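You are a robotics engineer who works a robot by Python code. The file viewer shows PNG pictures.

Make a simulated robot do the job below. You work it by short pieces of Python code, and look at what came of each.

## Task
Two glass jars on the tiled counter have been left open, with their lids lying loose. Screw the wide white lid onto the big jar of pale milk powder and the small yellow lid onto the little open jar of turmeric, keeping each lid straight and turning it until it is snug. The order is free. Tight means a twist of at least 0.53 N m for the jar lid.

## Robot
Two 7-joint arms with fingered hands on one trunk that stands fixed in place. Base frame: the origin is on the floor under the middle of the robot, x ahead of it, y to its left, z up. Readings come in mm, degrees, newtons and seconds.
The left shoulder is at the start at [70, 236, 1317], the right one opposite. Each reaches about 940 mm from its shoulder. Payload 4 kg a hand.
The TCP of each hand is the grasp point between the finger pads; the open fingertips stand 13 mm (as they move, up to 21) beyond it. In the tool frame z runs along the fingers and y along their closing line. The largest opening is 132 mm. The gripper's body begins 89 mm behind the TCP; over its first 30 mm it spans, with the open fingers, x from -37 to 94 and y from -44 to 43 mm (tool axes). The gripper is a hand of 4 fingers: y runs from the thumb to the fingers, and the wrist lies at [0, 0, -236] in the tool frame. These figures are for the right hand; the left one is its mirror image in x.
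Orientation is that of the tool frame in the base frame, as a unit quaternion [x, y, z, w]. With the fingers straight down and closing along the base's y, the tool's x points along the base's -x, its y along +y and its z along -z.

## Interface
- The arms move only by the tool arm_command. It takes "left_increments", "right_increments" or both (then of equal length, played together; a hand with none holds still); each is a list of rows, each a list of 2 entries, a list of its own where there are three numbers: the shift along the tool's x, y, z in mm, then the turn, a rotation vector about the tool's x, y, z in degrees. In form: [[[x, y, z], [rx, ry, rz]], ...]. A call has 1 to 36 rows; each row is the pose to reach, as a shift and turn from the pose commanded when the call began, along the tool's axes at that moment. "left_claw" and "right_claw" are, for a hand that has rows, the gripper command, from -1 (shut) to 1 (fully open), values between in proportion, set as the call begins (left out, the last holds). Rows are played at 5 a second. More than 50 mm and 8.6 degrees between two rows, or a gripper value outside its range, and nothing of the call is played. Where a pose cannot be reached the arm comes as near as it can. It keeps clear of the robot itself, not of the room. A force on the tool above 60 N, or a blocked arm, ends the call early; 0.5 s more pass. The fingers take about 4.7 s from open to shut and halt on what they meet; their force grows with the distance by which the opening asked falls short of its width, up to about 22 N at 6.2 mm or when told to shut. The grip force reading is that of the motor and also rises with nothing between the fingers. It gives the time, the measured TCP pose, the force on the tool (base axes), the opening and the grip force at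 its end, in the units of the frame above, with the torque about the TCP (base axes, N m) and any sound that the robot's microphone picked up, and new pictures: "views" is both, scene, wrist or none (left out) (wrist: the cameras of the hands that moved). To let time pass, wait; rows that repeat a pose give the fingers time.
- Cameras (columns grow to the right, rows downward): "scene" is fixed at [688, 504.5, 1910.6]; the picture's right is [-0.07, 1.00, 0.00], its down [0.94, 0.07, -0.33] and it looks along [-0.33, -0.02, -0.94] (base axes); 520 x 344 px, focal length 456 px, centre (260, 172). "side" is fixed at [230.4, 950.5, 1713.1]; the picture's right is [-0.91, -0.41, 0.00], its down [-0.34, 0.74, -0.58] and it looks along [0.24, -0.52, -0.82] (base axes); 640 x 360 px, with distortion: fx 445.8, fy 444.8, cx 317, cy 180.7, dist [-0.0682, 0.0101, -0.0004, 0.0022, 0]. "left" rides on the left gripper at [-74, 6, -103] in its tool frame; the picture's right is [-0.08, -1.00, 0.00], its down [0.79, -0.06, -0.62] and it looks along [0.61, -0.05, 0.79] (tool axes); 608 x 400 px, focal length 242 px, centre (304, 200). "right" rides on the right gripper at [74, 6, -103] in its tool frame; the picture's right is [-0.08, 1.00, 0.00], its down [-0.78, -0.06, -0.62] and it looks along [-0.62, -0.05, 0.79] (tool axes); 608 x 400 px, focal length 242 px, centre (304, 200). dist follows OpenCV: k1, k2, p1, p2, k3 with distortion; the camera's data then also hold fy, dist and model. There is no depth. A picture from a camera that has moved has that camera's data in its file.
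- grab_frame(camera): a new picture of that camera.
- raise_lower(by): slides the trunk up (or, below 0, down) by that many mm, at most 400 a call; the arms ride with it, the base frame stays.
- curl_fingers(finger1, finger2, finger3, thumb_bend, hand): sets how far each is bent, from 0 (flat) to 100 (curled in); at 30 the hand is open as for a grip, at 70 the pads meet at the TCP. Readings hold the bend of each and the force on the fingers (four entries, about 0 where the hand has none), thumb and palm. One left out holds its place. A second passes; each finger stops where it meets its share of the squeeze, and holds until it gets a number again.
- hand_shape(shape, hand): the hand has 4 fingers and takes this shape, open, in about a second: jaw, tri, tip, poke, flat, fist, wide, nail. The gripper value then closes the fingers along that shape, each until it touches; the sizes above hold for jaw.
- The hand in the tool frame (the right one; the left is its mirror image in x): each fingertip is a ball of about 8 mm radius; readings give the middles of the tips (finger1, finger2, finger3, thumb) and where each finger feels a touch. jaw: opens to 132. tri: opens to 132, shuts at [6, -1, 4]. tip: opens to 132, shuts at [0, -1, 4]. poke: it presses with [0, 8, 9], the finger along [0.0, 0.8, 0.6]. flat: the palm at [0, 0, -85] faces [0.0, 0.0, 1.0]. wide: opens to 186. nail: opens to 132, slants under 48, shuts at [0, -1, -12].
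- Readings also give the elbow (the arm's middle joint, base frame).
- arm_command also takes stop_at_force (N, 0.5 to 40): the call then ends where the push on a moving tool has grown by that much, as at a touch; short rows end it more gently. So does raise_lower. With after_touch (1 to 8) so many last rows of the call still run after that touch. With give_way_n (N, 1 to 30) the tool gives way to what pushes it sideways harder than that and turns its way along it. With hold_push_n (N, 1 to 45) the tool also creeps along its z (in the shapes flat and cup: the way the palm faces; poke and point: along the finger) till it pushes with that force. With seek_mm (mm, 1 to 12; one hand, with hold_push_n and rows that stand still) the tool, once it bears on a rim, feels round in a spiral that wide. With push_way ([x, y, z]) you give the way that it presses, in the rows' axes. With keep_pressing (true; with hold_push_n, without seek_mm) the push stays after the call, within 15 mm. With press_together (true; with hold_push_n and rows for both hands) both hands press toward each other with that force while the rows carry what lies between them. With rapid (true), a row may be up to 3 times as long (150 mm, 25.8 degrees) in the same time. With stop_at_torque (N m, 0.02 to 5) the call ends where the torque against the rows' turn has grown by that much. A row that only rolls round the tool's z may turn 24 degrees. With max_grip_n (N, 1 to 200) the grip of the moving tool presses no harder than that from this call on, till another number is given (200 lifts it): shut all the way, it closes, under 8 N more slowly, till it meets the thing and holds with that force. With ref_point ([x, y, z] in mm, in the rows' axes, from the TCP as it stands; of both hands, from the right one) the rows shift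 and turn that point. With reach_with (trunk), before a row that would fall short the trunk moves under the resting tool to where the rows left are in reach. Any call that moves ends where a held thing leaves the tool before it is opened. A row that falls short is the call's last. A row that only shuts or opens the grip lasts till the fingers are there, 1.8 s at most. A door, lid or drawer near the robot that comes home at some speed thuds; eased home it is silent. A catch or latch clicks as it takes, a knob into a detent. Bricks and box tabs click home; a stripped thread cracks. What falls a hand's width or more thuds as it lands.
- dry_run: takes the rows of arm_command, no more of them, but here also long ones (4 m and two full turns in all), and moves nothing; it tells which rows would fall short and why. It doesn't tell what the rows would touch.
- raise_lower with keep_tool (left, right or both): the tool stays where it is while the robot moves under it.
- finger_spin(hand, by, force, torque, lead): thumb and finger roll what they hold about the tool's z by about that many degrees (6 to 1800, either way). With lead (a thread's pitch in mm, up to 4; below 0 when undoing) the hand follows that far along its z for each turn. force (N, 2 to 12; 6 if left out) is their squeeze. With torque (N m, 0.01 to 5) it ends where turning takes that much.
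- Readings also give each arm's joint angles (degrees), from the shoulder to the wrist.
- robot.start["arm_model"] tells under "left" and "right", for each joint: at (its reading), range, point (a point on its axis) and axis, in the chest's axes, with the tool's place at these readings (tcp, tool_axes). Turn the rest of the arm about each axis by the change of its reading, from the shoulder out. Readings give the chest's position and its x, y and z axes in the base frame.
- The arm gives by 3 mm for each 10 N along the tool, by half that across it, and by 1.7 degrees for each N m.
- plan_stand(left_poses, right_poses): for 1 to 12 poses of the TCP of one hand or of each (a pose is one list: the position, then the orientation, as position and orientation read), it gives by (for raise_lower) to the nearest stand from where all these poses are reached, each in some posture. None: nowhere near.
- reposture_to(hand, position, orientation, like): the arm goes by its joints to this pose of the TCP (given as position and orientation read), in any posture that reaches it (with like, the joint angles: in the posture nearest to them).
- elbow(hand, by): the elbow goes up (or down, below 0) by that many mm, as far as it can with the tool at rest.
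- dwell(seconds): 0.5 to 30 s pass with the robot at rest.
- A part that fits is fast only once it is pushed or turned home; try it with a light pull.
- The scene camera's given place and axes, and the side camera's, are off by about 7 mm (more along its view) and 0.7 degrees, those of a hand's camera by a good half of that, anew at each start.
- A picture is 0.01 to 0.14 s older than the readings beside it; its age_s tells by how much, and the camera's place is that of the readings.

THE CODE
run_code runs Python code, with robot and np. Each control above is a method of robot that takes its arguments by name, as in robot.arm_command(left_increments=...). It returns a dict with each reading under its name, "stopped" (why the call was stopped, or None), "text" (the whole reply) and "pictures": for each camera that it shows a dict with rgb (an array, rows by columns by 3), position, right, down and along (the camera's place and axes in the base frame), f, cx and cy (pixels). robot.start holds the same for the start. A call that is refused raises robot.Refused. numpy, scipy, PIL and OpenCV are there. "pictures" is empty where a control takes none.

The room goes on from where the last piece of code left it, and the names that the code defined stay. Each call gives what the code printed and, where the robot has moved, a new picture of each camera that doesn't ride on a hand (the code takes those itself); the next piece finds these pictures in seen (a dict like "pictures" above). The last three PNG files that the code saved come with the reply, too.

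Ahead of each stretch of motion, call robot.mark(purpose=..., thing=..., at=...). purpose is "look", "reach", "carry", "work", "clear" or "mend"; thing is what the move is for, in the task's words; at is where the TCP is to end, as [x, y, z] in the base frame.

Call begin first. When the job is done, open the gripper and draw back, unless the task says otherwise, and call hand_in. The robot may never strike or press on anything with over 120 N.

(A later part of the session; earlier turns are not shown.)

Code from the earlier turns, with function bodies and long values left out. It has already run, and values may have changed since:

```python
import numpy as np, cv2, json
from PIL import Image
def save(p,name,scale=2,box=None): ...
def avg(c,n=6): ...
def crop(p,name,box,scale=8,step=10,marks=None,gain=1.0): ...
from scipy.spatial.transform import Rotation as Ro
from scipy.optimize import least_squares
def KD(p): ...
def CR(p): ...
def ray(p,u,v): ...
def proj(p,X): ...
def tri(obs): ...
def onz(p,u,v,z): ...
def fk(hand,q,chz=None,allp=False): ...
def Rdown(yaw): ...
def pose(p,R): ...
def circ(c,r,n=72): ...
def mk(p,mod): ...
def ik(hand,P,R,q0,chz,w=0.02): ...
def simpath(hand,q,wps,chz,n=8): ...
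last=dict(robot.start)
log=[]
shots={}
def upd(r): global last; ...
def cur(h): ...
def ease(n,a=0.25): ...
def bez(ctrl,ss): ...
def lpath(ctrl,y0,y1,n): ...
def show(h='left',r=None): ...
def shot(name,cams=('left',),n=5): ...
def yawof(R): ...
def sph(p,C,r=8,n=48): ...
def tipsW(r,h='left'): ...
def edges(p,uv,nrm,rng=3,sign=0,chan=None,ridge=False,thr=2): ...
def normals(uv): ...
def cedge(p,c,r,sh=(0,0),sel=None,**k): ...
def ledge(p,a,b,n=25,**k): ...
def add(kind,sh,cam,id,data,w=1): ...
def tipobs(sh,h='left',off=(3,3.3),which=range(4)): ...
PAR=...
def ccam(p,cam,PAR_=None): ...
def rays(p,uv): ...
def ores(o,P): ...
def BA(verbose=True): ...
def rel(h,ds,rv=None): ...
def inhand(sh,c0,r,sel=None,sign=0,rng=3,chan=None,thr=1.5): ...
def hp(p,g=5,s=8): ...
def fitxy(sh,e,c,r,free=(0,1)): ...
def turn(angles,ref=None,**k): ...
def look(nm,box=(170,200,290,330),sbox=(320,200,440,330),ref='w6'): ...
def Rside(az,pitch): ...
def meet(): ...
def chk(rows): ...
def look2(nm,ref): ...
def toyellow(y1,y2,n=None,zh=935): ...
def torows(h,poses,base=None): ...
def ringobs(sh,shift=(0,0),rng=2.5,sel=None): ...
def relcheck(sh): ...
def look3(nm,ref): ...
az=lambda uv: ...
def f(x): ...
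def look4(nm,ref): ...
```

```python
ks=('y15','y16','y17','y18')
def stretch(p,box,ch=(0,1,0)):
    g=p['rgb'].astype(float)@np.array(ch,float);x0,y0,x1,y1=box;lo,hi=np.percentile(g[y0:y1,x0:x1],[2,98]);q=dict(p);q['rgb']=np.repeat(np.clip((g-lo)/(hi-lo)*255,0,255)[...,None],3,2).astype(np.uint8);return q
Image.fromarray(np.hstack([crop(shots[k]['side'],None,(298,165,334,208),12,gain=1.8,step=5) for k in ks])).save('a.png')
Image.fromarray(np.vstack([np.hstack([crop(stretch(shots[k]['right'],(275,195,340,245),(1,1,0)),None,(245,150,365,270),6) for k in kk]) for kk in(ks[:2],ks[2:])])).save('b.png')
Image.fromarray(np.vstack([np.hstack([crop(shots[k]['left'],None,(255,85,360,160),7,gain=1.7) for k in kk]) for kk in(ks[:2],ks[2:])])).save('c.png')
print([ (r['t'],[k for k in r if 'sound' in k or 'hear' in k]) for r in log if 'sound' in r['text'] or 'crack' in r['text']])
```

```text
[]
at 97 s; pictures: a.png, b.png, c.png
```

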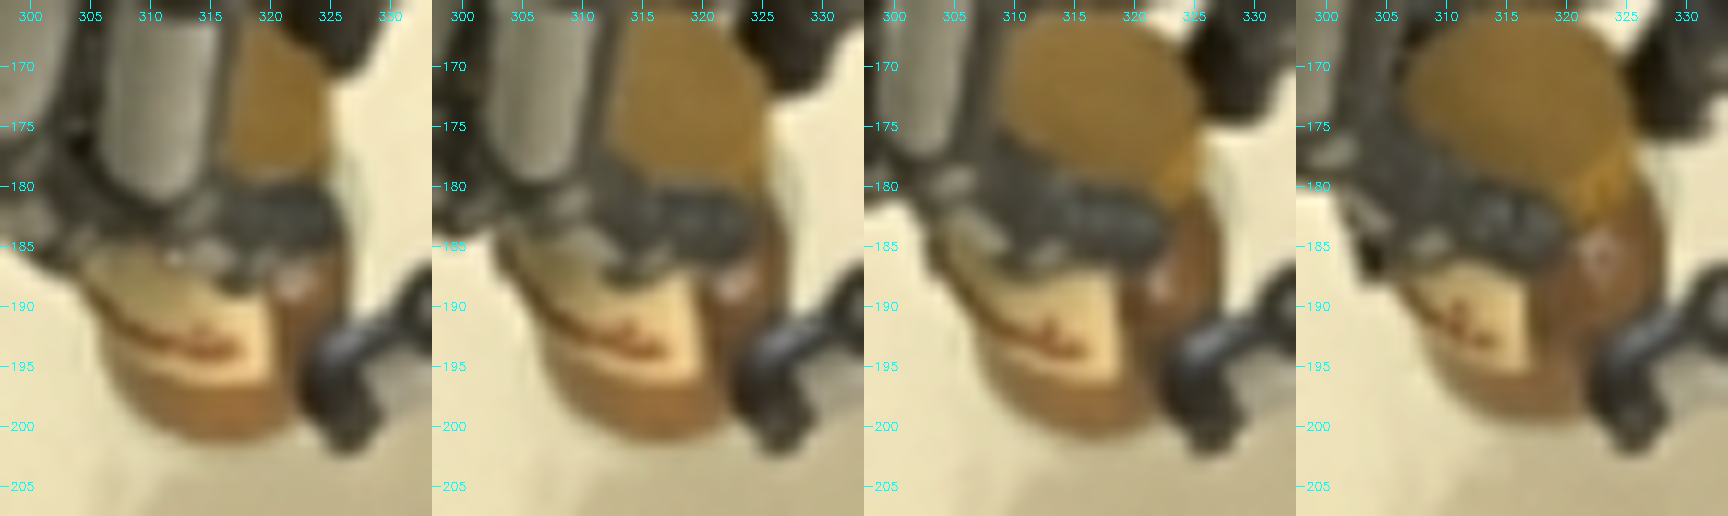

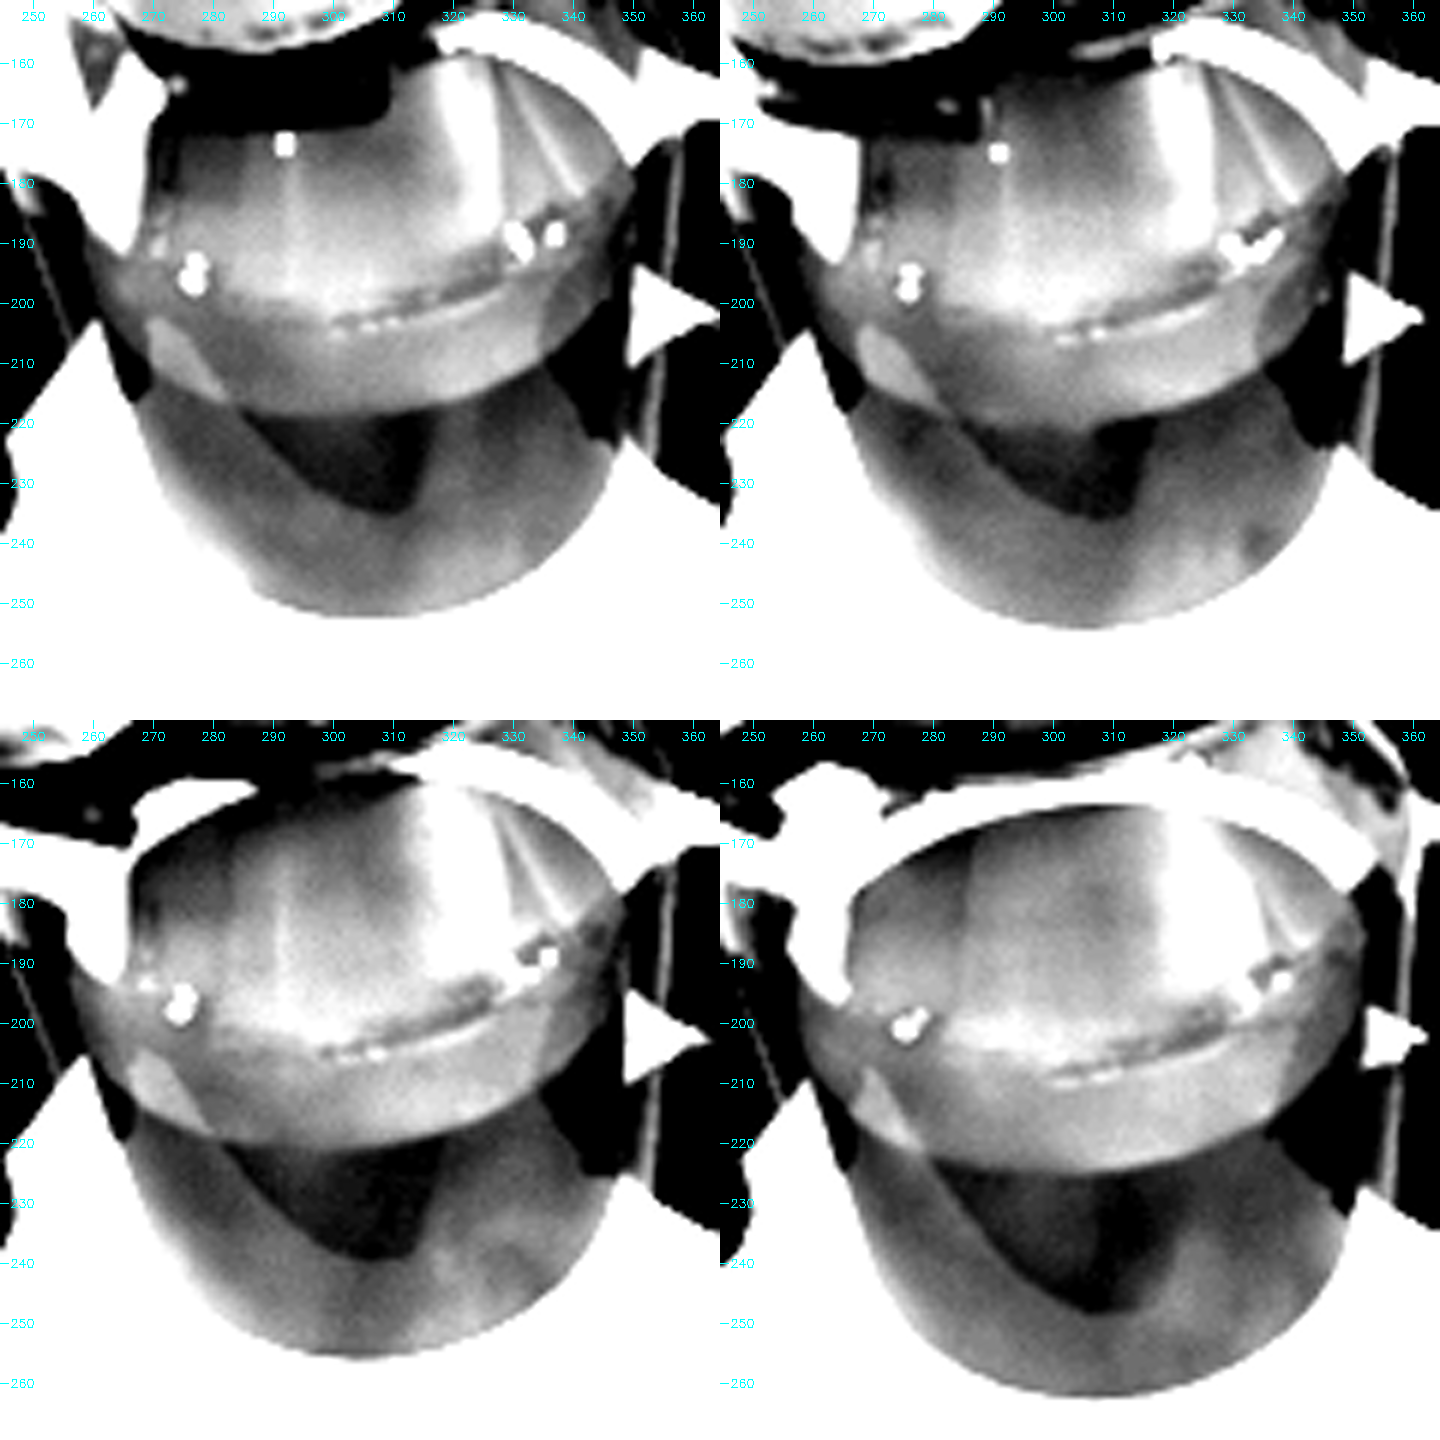

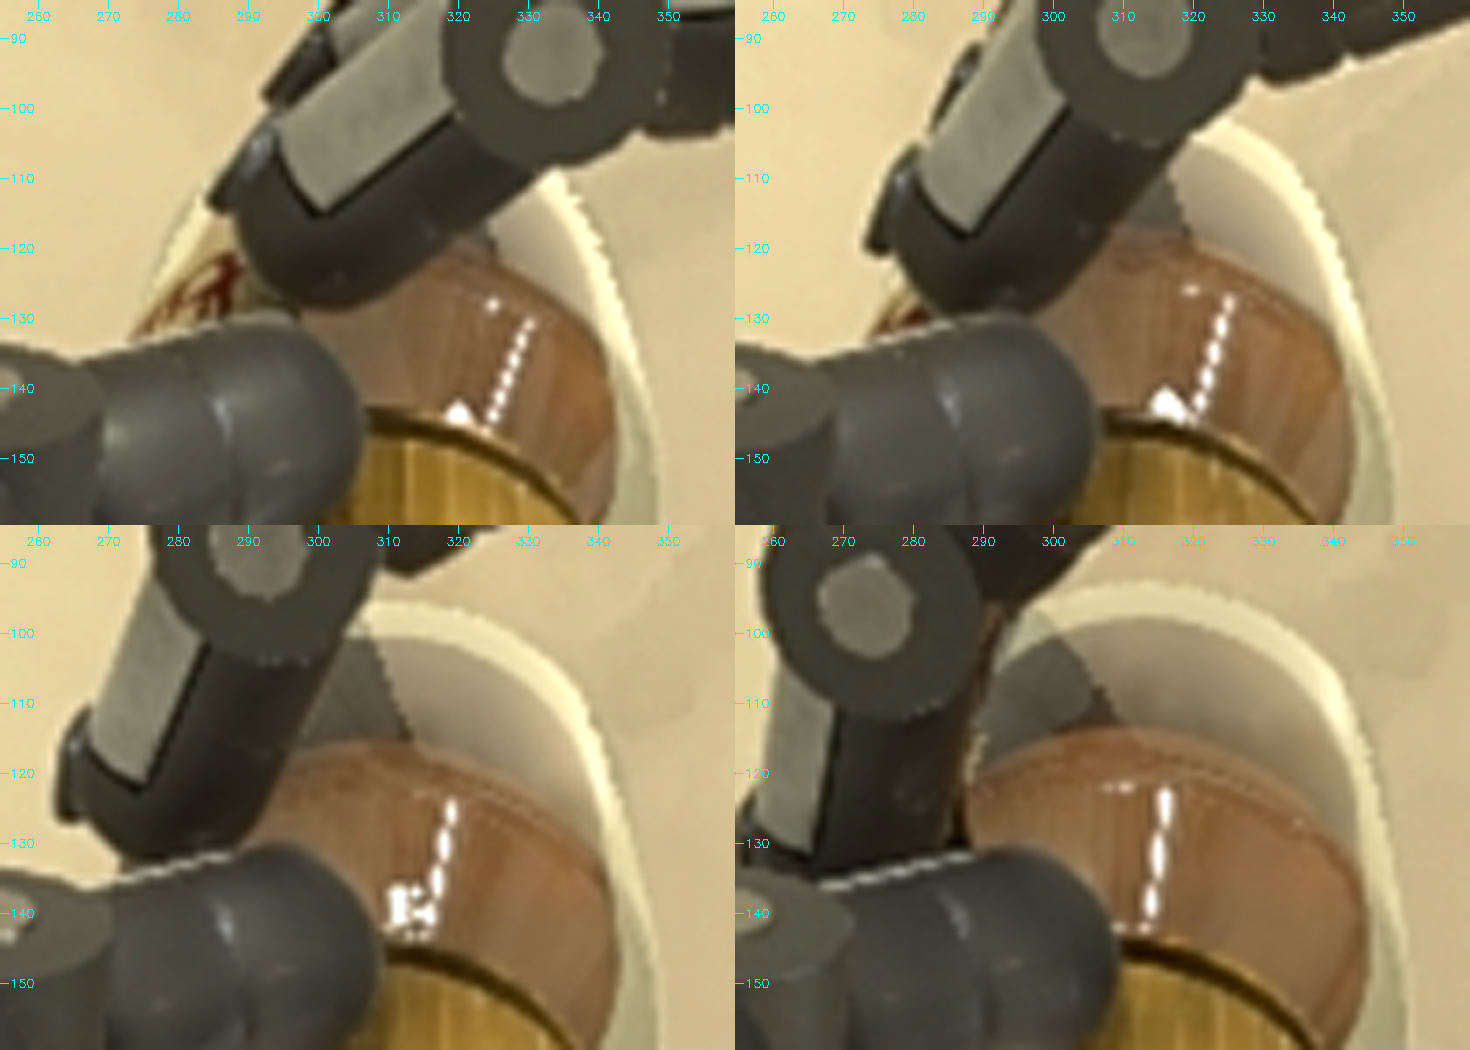

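```python
q0=ccam(shots['y15']['right'],'right');qs=ccam(shots['y15']['side'],'side')
res={};ims=[]
for k in('y13','y14','y15','y16','y17','y18'):
    q=dict(q0,rgb=shots[k]['right']['rgb']);shots['tmp']={'right':dict(shots['y15']['right'],rgb=q['rgb'])}
    c=np.array([439.5,479.5,961.5])
    g=onz(q0,304,188+(3 if k=='y18' else 0),960.);c=g.copy();r=22.
    for it in range(3):
        e=np.r_[cedge(q,c,r,sign=1,rng=5 if it==0 else 2.5,chan=[0,1,0],sel=lambda u,n:(n[:,1]<-.25)&(np.abs(n[:,0])>.5),thr=8),cedge(q,c,r,sign=-1,rng=5 if it==0 else 2.5,chan=[1,0,-.7],sel=lambda u,n:n[:,1]>.1,thr=2)]
        s=least_squares(lambda x:ores(('c','tmp','right','x',e,1),dict(PAR,x=np.r_[x,r])),c,loss='soft_l1',f_scale=.4);c=s.x
    ps_=shots[k]['side'];u0={'y17':318.6,'y18':316.6}.get(k,320)
    le=ledge(ps_,(u0-.1,190),(u0+.2,194),n=9,chan=[0,1,0],rng=2.)
    d_=rays(qs,le.mean(0)[None])[0];O=qs['position']
    a=d_[:2]@d_[:2];b=(O[:2]-c[:2])@d_[:2];cc=np.sum((O[:2]-c[:2])**2)-25.3**2;t=(-b-np.sqrt(b*b-a*cc))/a;X=O+t*d_
    ja=np.degrees(np.arctan2(*(X[:2]-c[:2])[::-1]));yl=yawof(Ro.from_quat(shots[k]['r']['left_orientation']))
    slip={'y13':0,'y14':3,'y15':4.8}.get(k,6.8)
    print(k,c,np.sqrt(np.mean(s.fun**2)).round(2),le.mean(0),'jar',ja.round(1),'z',X[2].round(1),'hand',yl.round(1),'lid-jar',(yl+slip-ja).round(1),shots[k]['r']['left_moment'][2],shots[k]['r']['right_moment'][2])
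    ims.append(crop(q,None,(245,140,365,240),4,gain=1.7,marks=mk(q,[(c,r)])))
Image.fromarray(np.vstack([np.hstack(ims[:3]),np.hstack(ims[3:])])).save('a.png')
```

```text
y13 [443.58 475.33 959.55] 0.55 [320.84 191.94] jar 134.3 z 963.6 hand 40.1 lid-jar -94.2 0.04 -0.04
y14 [442.68 475.61 959.54] 0.63 [320.37 191.98] jar 130.4 z 965.2 hand -12.5 lid-jar -139.9 0.25 -0.23
y15 [442.44 475.7  959.68] 0.62 [319.95 192.01] jar 127.9 z 965.8 hand -19.9 lid-jar -143.0 0.41 -0.41
y16 [441.52 474.78 960.09] 0.53 [319.64 192.03] jar 123.6 z 965.6 hand -31.7 lid-jar -148.5 0.5 -0.49
y17 [441.36 475.14 959.18] 0.97 [318.65 192.  ] jar 119.0 z 966.7 hand -43.7 lid-jar -155.9 0.49 -0.51
y18 [442.06 473.83 957.48] 1.19 [316.65 192.  ] jar 110.0 z 964.5 hand -53.8 lid-jar -157.0 0.22 -0.25
at 97 s; pictures: a.png
```

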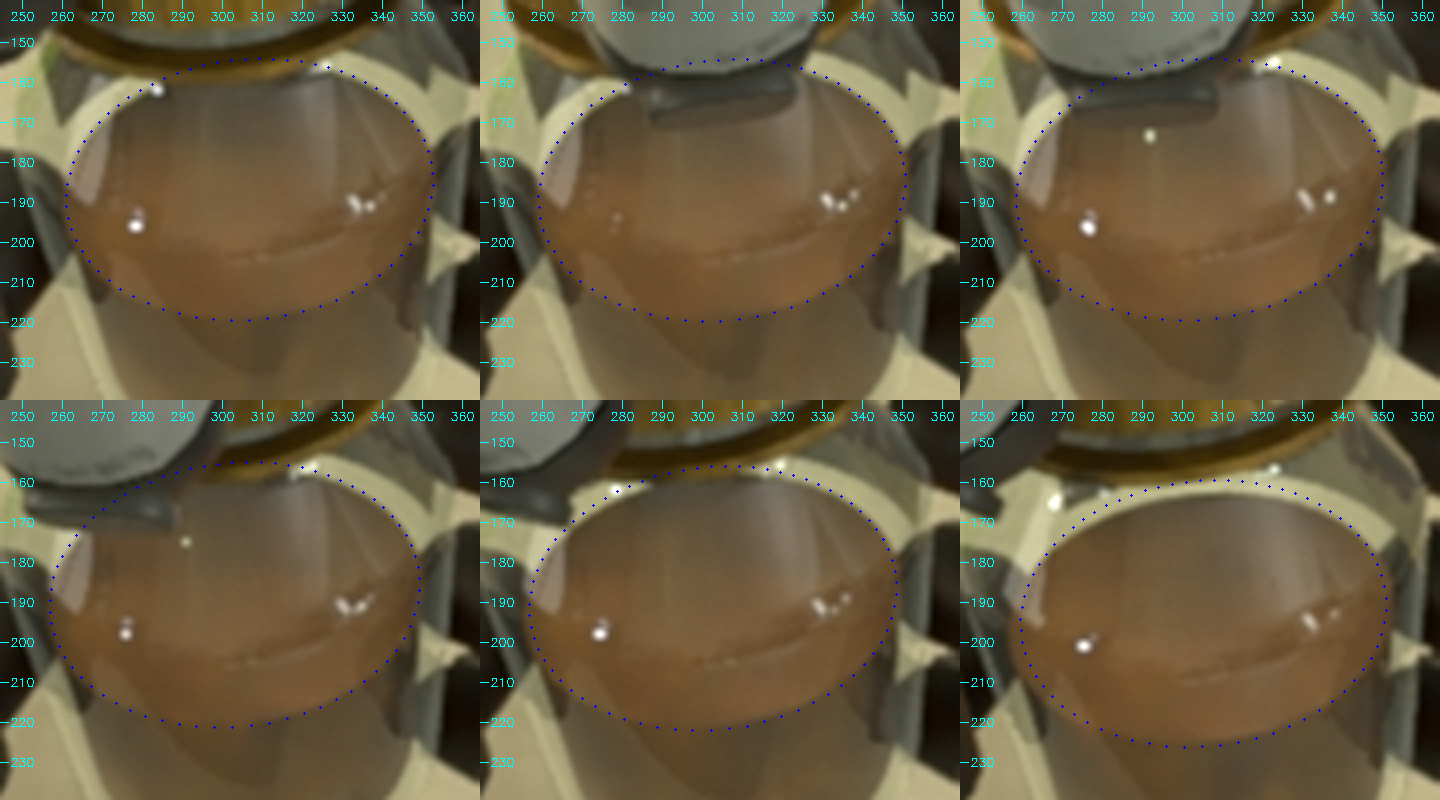

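```python
robot.mark(purpose='mend',thing='little jar of turmeric',at=[442,475,951])
upd(robot.arm_command(right_increments=[[[0,0,0],[0,0,0]]],right_claw=-0.06));show('right');show()
look4('y19','y18')
def jarpose(sh):
    d=shots[sh];p=ccam(d['left'],'left');r_=d['r'];R=Ro.from_quat(r_['left_orientation']);T=d['left']['position']-R.apply([-74.8,5.4,-102.8])
    return p,T,R
for sh,s_ in(('y12',(0,0)),('y19',(9,-6))):
    p,T,R=jarpose(sh);c=T+R.apply([-1,0,75.7])
    e=cedge(p,c,25,sign=-1,rng=4,sh=s_,chan=[0,1,0],sel=lambda u,n:(n[:,1]<-.5)&(n[:,0]>-.3))
    b_,_=fitxy(sh,e,c,25);print(sh,'bottom in tool',R.inv().apply(b_[:3]-T),'world',b_[:3]-T)
crop(p,'c.png',(240,70,400,230),6,gain=1.5,marks=mk(p,[(b_[:3],25)])+[(e,(0,255,0))])
```

```text
t 98.5 stopped: None chest [4.9, 2.9, 1207.4]
  right_position [443.2, 479.1, 950.1]
  right_orientation [0.624, 0.449, 0.519, -0.373]
  right_wrist_force [0.1, -0.6, 0.0]
  right_mean force [0.34, 1.37, -0.02]
  right_moment [-0.02, 0.03, 0.03]
  right_grip_width 62.2
  right_grasp_force 0.0
  right_shape jaw
  right_bend [52.0, 52.0, 51.0, 50.0]
  right_finger forces [0.1, 0.0, 0.0, 0.0, 0.0, 0.0]
  right_fingertips [[22.9, 38.5, 4.9], [0.5, 37.9, 5.2], [-22.9, 38.2, 4.8], [0.3, -41.5, 3.1]]
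  right_joint angles [52.0, -17.6, -87.9, 70.9, 1.5, -19.4, 142.2]
  right_elbow [323.2, -98.9, 1011.0]
  right joints allow a turn about the tool's z of [0.0, -350.0]
  yaw -108.6 z [0.3129, 0.9321, -0.1826]
t 98.5 stopped: None chest [4.9, 2.9, 1207.4]
  left_position [443.4, 483.8, 1003.5]
  left_orientation [0.453, 0.892, -0.003, 0.002]
  left_wrist_force [-0.2, 0.6, -1.4]
  left_mean force [-0.26, -1.27, -1.41]
  left_moment [-0.01, -0.01, -0.01]
  left_grip_width 22.4
  left_grasp_force 21.9
  left_shape jaw
  left_bend [71.0, 60.0, 71.0, 60.0]
  left_finger forces [17.3, 9.4, 12.3, 0.0, 19.8, 0.1]
  left_fingertips [[-22.0, 7.2, 3.7], [0.2, 24.9, 3.7], [22.4, 5.1, 5.1], [0.2, -25.2, 2.5]]
  left_touch [[-17.8, 8.1, 4.6], [0.2, 19.3, 3.4], [18.5, 5.4, 3.1], [-0.3, -18.6, 2.7]]
  left_joint angles [121.2, -9.8, 105.3, 107.5, 71.6, 26.1, -151.7]
  left_elbow [373.3, 202.9, 1380.6]
  yaw -53.8 z [0.0008, -0.0072, -1.0]
world [444.22 482.56 928.46  25.  ] tool [-0.63 -0.41 75.74] rms 0.29 15
y12 bottom in tool [-2.46 -0.7  75.69] world [  2.2    0.52 -75.7 ]
world [442.43 477.45 928.76  25.  ] tool [-4.08 -4.27 74.78] rms 0.08 13
y19 bottom in tool [-5.04 -2.74 75.74] world [  0.83  -6.22 -75.69]
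at 99 s; pictures: scene, side, a.png, b.png, c.png
```

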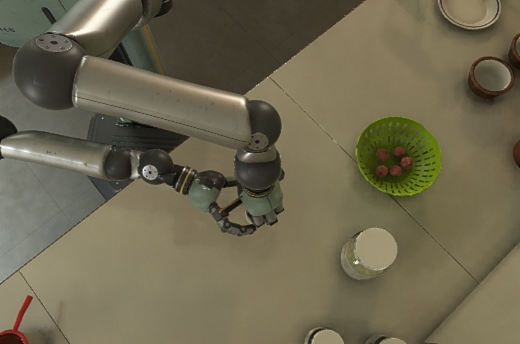

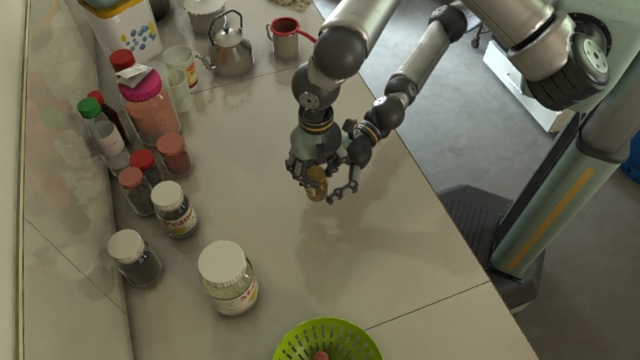

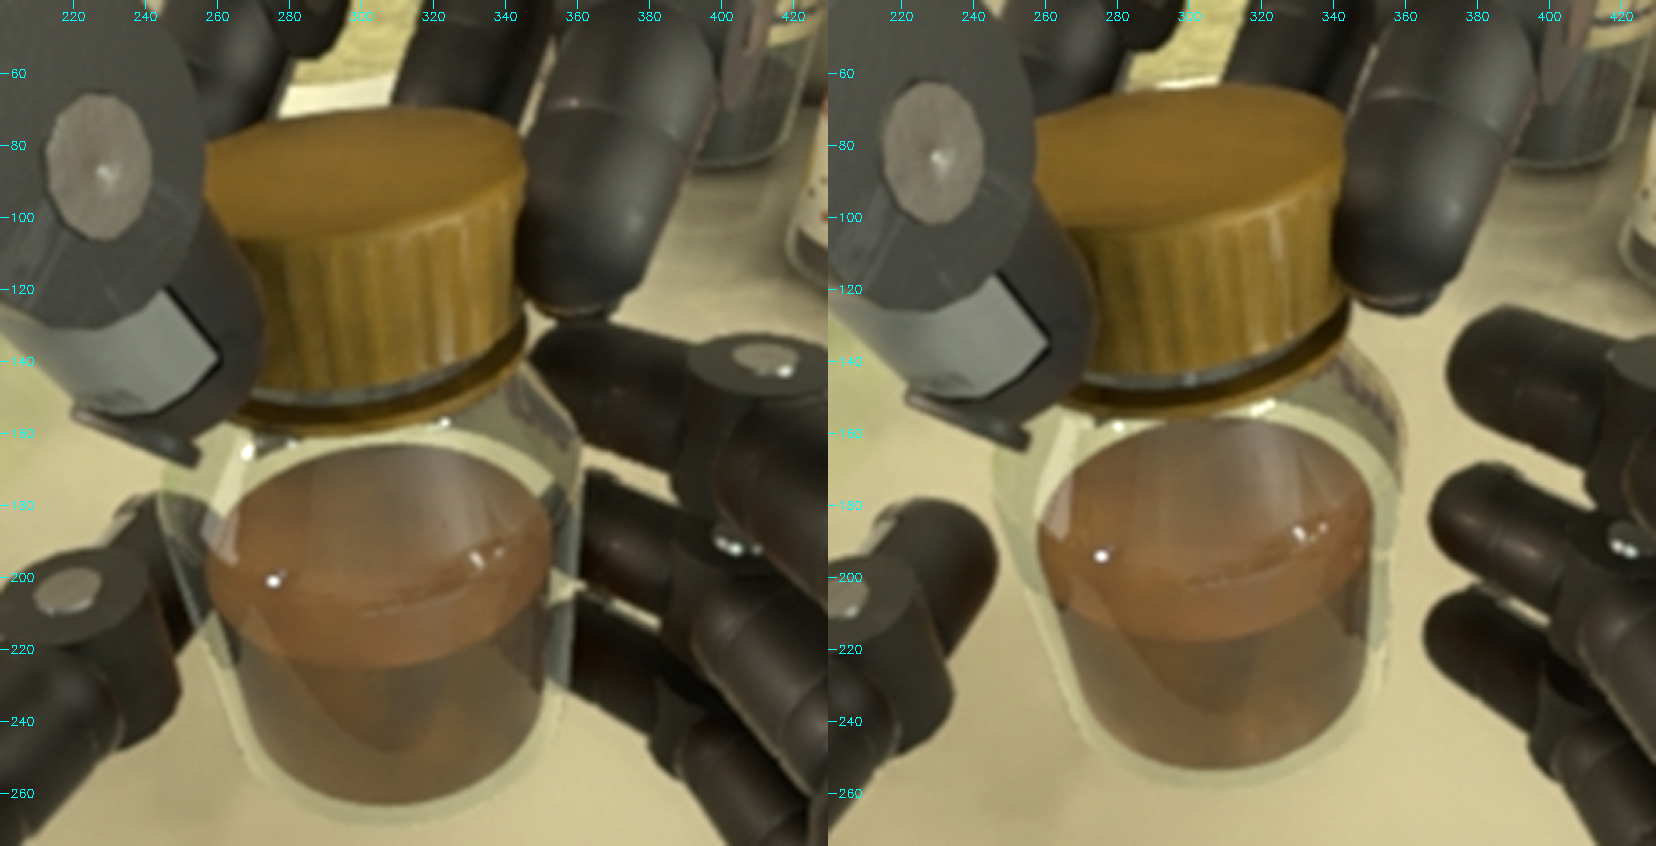

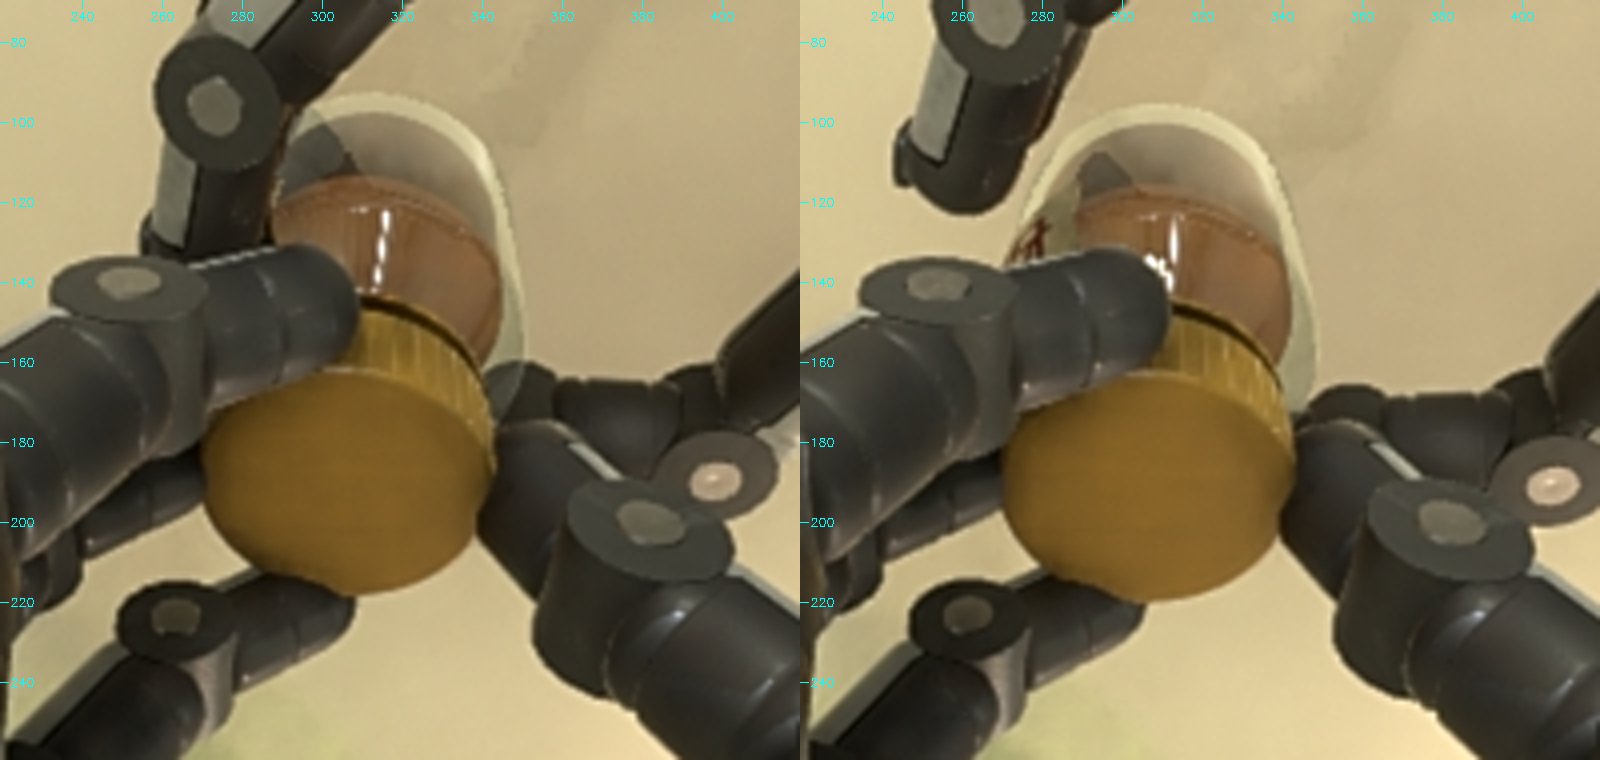

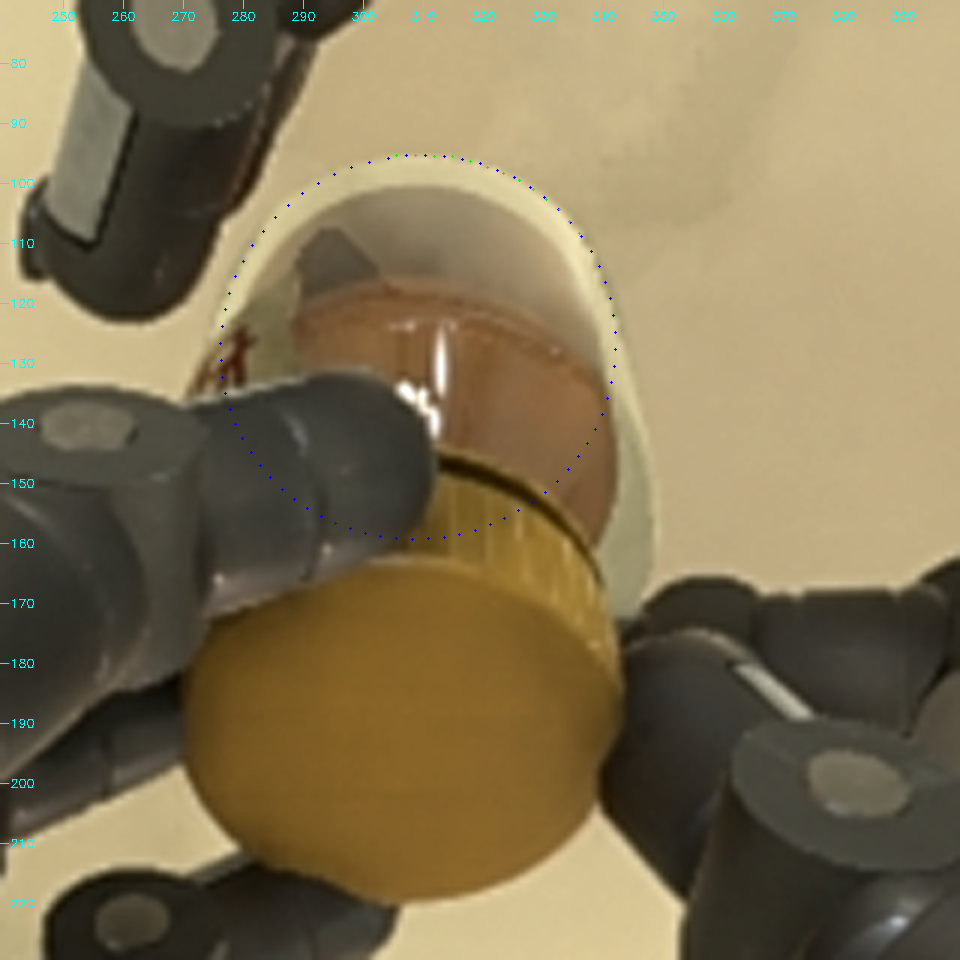

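```python
upd(robot.arm_command(right_increments=[[[0,0,-3*s],[0,0,0]] for s in(.7,1,1,1,1)],right_claw=-1));show('right');show()
shot('y20',('left','right','side'))
if last['right_grasp_force']>19 and last['right_finger forces'][4]>19:
    robot.mark(purpose='work',thing='small yellow lid',at=[442,483,1004])
    turn([2,4,6,8,10],stop_at_torque=0.6);show();show('right')
look4('y21','y20')
```

```text
t 100.0 stopped: None chest [5.0, 2.9, 1207.4]
  right_position [443.2, 475.2, 951.5]
  right_orientation [0.625, 0.448, 0.52, -0.372]
  right_wrist_force [0.5, 0.3, -0.4]
  right_mean force [0.14, -0.26, 0.17]
  right_moment [0.02, -0.03, -0.04]
  right_grip_width 45.9
  right_grasp_force 21.8
  right_shape jaw
  right_bend [58.0, 57.0, 57.0, 55.0]
  right_finger forces [2.2, 2.5, 3.4, 0.0, 8.0, 0.0]
  right_fingertips [[23.1, 28.0, 5.0], [-0.2, 29.8, 4.9], [-22.6, 29.3, 6.5], [-0.1, -34.5, 4.0]]
  right_touch [[20.0, 20.8, 4.1], [0.5, 22.4, 4.0], [-20.7, 23.8, 6.2], [0.3, -27.7, 1.7]]
  right_joint angles [51.9, -17.0, -87.8, 71.8, 1.5, -19.8, 142.2]
  right_elbow [325.4, -102.0, 1008.9]
  right joints allow a turn about the tool's z of [0.0, -350.0]
  yaw -108.8 z [0.3167, 0.9308, -0.1825]
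t 100.0 stopped: None chest [5.0, 2.9, 1207.4]
  left_position [442.9, 483.6, 1003.0]
  left_orientation [0.448, 0.894, -0.003, 0.002]
  left_wrist_force [-0.2, -1.1, -1.5]
  left_mean force [-0.36, -0.06, -1.48]
  left_moment [0.04, 0.03, 0.0]
  left_grip_width 22.3
  left_grasp_force 22.1
  left_shape jaw
  left_bend [70.0, 60.0, 71.0, 60.0]
  left_finger forces [16.6, 9.2, 12.7, 0.1, 19.7, 0.0]
  left_fingertips [[-22.9, 8.2, 4.0], [0.4, 24.8, 4.5], [22.4, 5.1, 5.1], [0.2, -25.2, 2.5]]
  left_touch [[-18.2, 7.3, 4.6], [-0.6, 18.9, 3.2], [18.5, 5.5, 2.7], [-0.2, -19.0, 1.7]]
  left_joint angles [121.1, -9.7, 105.3, 107.5, 71.6, 26.2, -151.1]
  left_elbow [372.2, 205.5, 1379.7]
  yaw -53.2 z [0.0009, -0.0072, -1.0]
at 100 s; pictures: scene, side, a.png, b.png
```

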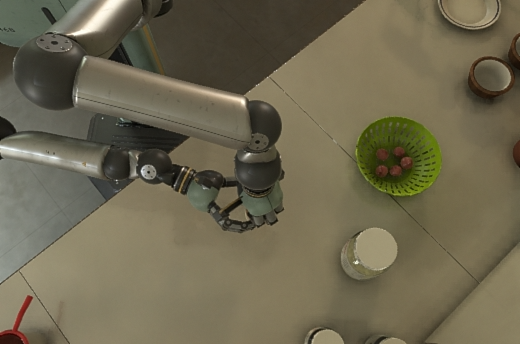

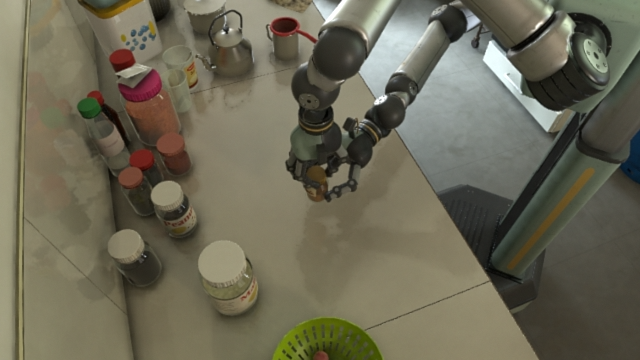

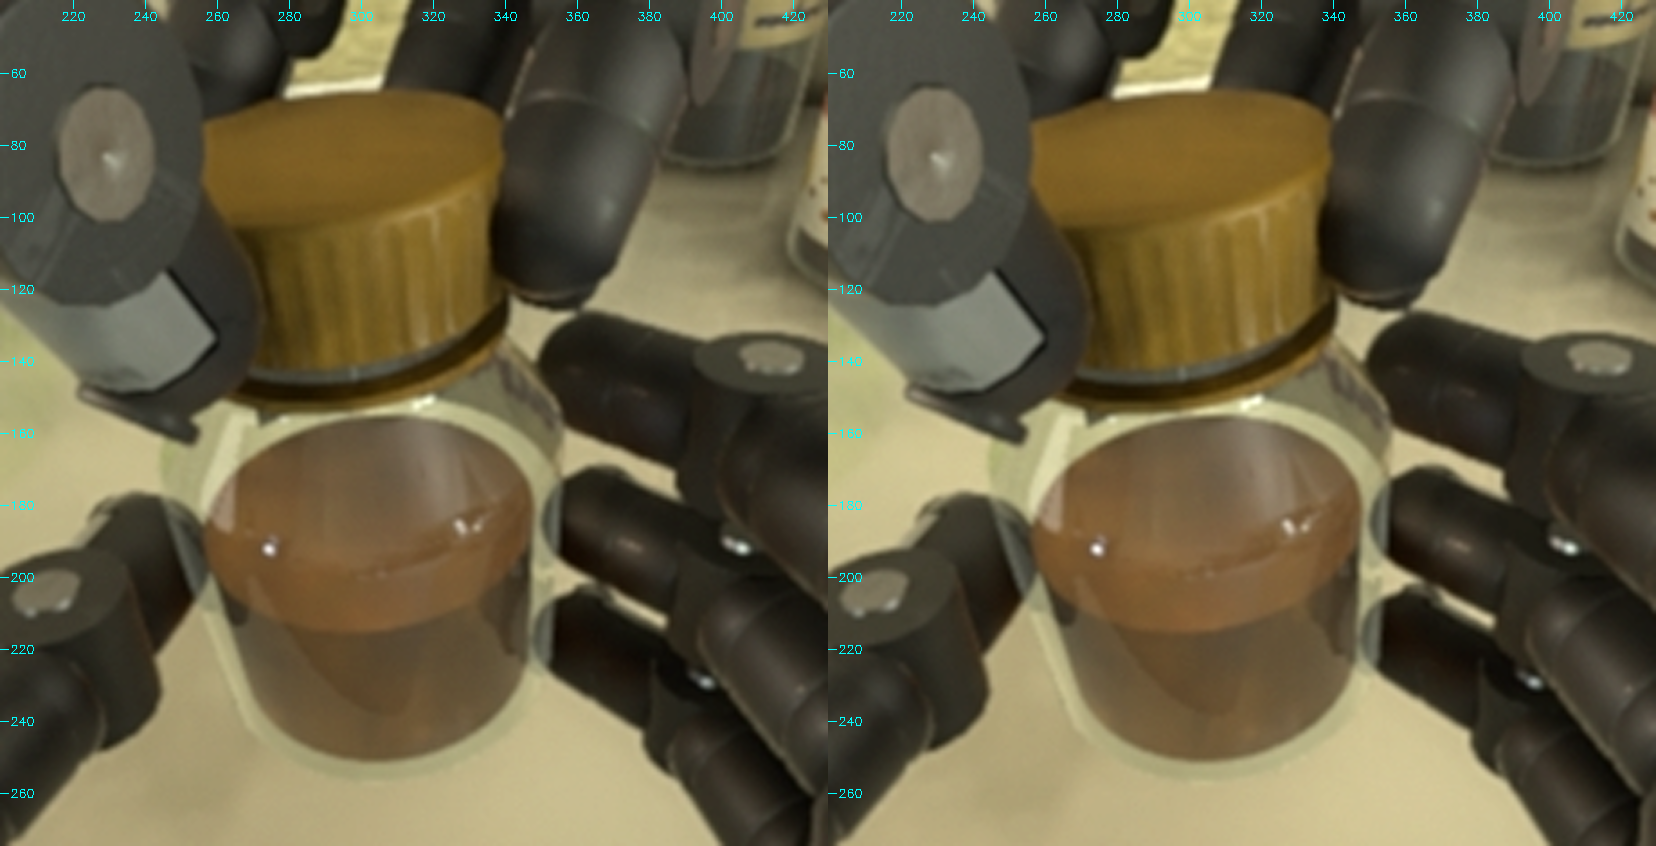

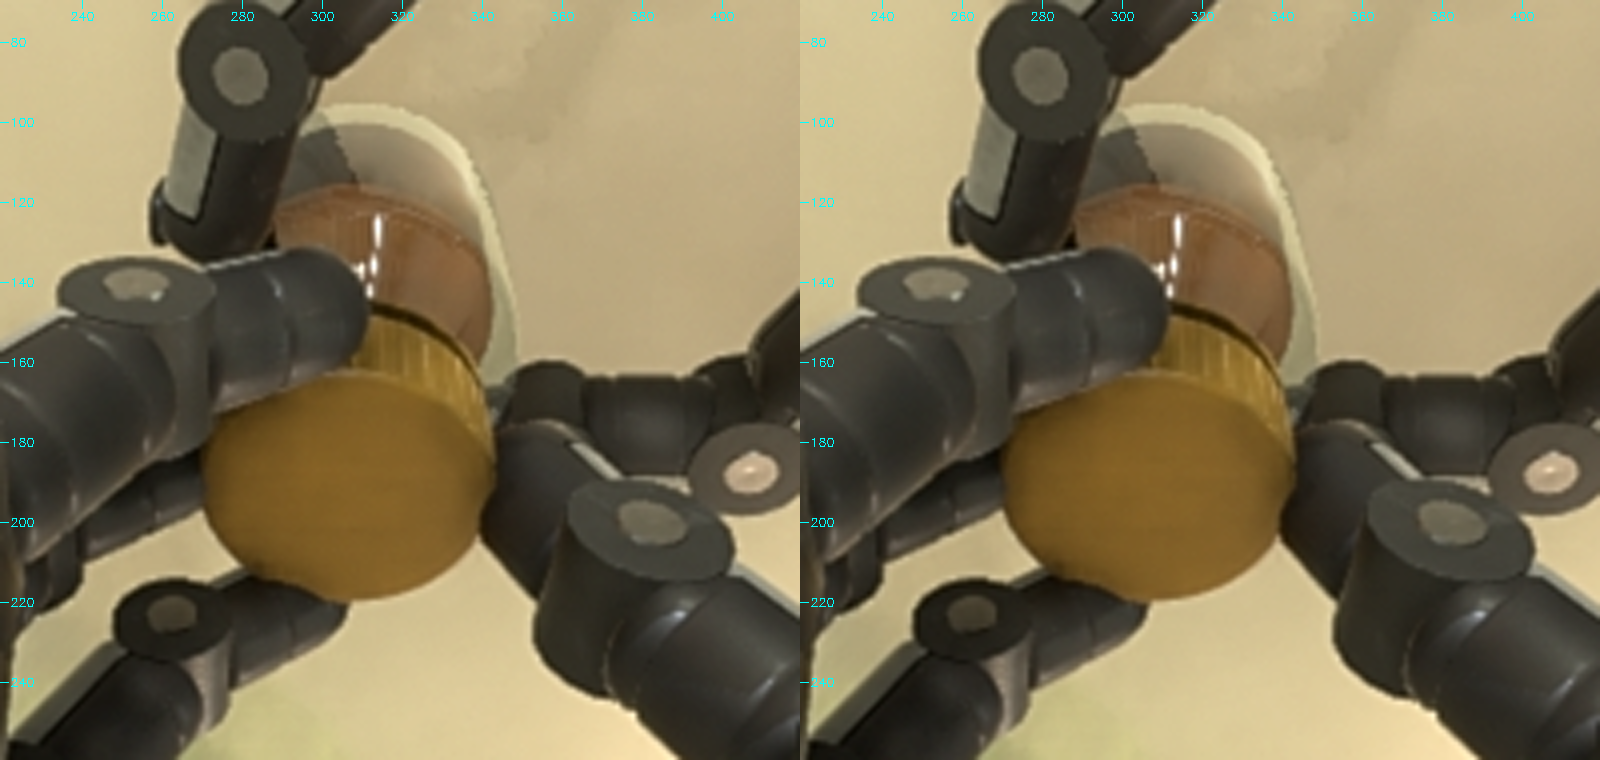

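```python
upd(robot.dwell(seconds=0.5));print(last['right_finger forces'],last['right_mean force'],last['left_moment'],last['right_moment'])
if last['right_finger forces'][4]>18:
    robot.mark(purpose='work',thing='small yellow lid',at=[442,483,1004])
    turn([2,4,6,8,10],stop_at_torque=0.6);show();show('right')
    look4('y21','y20')
```

```text
[6.9, 7.1, 7.9, 0.1, 21.0, 0.0] [0.4, 1.15, -0.09] [-0.05, 0.04, 0.06] [-0.03, 0.01, -0.02]
t 101.8 stopped: None chest [4.8, 2.9, 1207.0]
  left_position [440.7, 483.6, 1003.6]
  left_orientation [0.52, 0.854, -0.004, 0.004]
  left_wrist_force [-2.6, -1.9, -1.9]
  left_moment [-0.06, 0.03, 0.48]
  left_grip_width 22.3
  left_grasp_force 22.1
  left_shape jaw
  left_bend [70.0, 60.0, 72.0, 60.0]
  left_finger forces [12.0, 9.6, 14.8, 0.0, 21.5, 0.0]
  left_fingertips [[-23.5, 9.0, 4.6], [0.4, 24.8, 4.5], [23.0, 3.1, 4.4], [0.2, -25.2, 2.5]]
  left_touch [[-18.1, 7.4, 3.4], [0.2, 19.4, 3.3], [18.2, 3.6, 3.4], [0.9, -19.4, 3.5]]
  left_joint angles [122.0, -9.5, 106.1, 107.7, 70.7, 26.6, -160.8]
  left_elbow [371.6, 208.9, 1385.2]
  left joints allow a turn about the tool's z of [10.0, -350.0]
  yaw -62.7 z [0.0027, -0.011, -0.9999]
t 101.8 stopped: None chest [4.8, 2.9, 1207.0]
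  right_position [443.5, 475.6, 951.3]
  right_orientation [0.627, 0.445, 0.522, -0.369]
  right_wrist_force [0.2, 1.8, 0.1]
  right_moment [-0.05, -0.01, -0.47]
  right_grip_width 45.6
  right_grasp_force 22.0
  right_shape jaw
  right_bend [59.0, 58.0, 58.0, 55.0]
  right_finger forces [6.8, 6.3, 9.5, 0.0, 23.9, 0.0]
  right_fingertips [[23.1, 26.0, 4.8], [-0.2, 27.9, 5.0], [-22.9, 28.2, 5.2], [-0.1, -35.2, 4.5]]
  right_touch [[20.5, 21.8, 3.6], [-0.2, 22.9, 2.5], [-20.6, 23.3, 4.8], [-0.2, -29.2, 1.9]]
  right_joint angles [51.7, -17.2, -88.0, 71.8, 2.2, -20.7, 141.9]
  right_elbow [325.1, -101.4, 1008.0]
  yaw -109.4 z [0.3262, 0.9275, -0.1825]
at 102 s; pictures: scene, side, a.png, b.png
```

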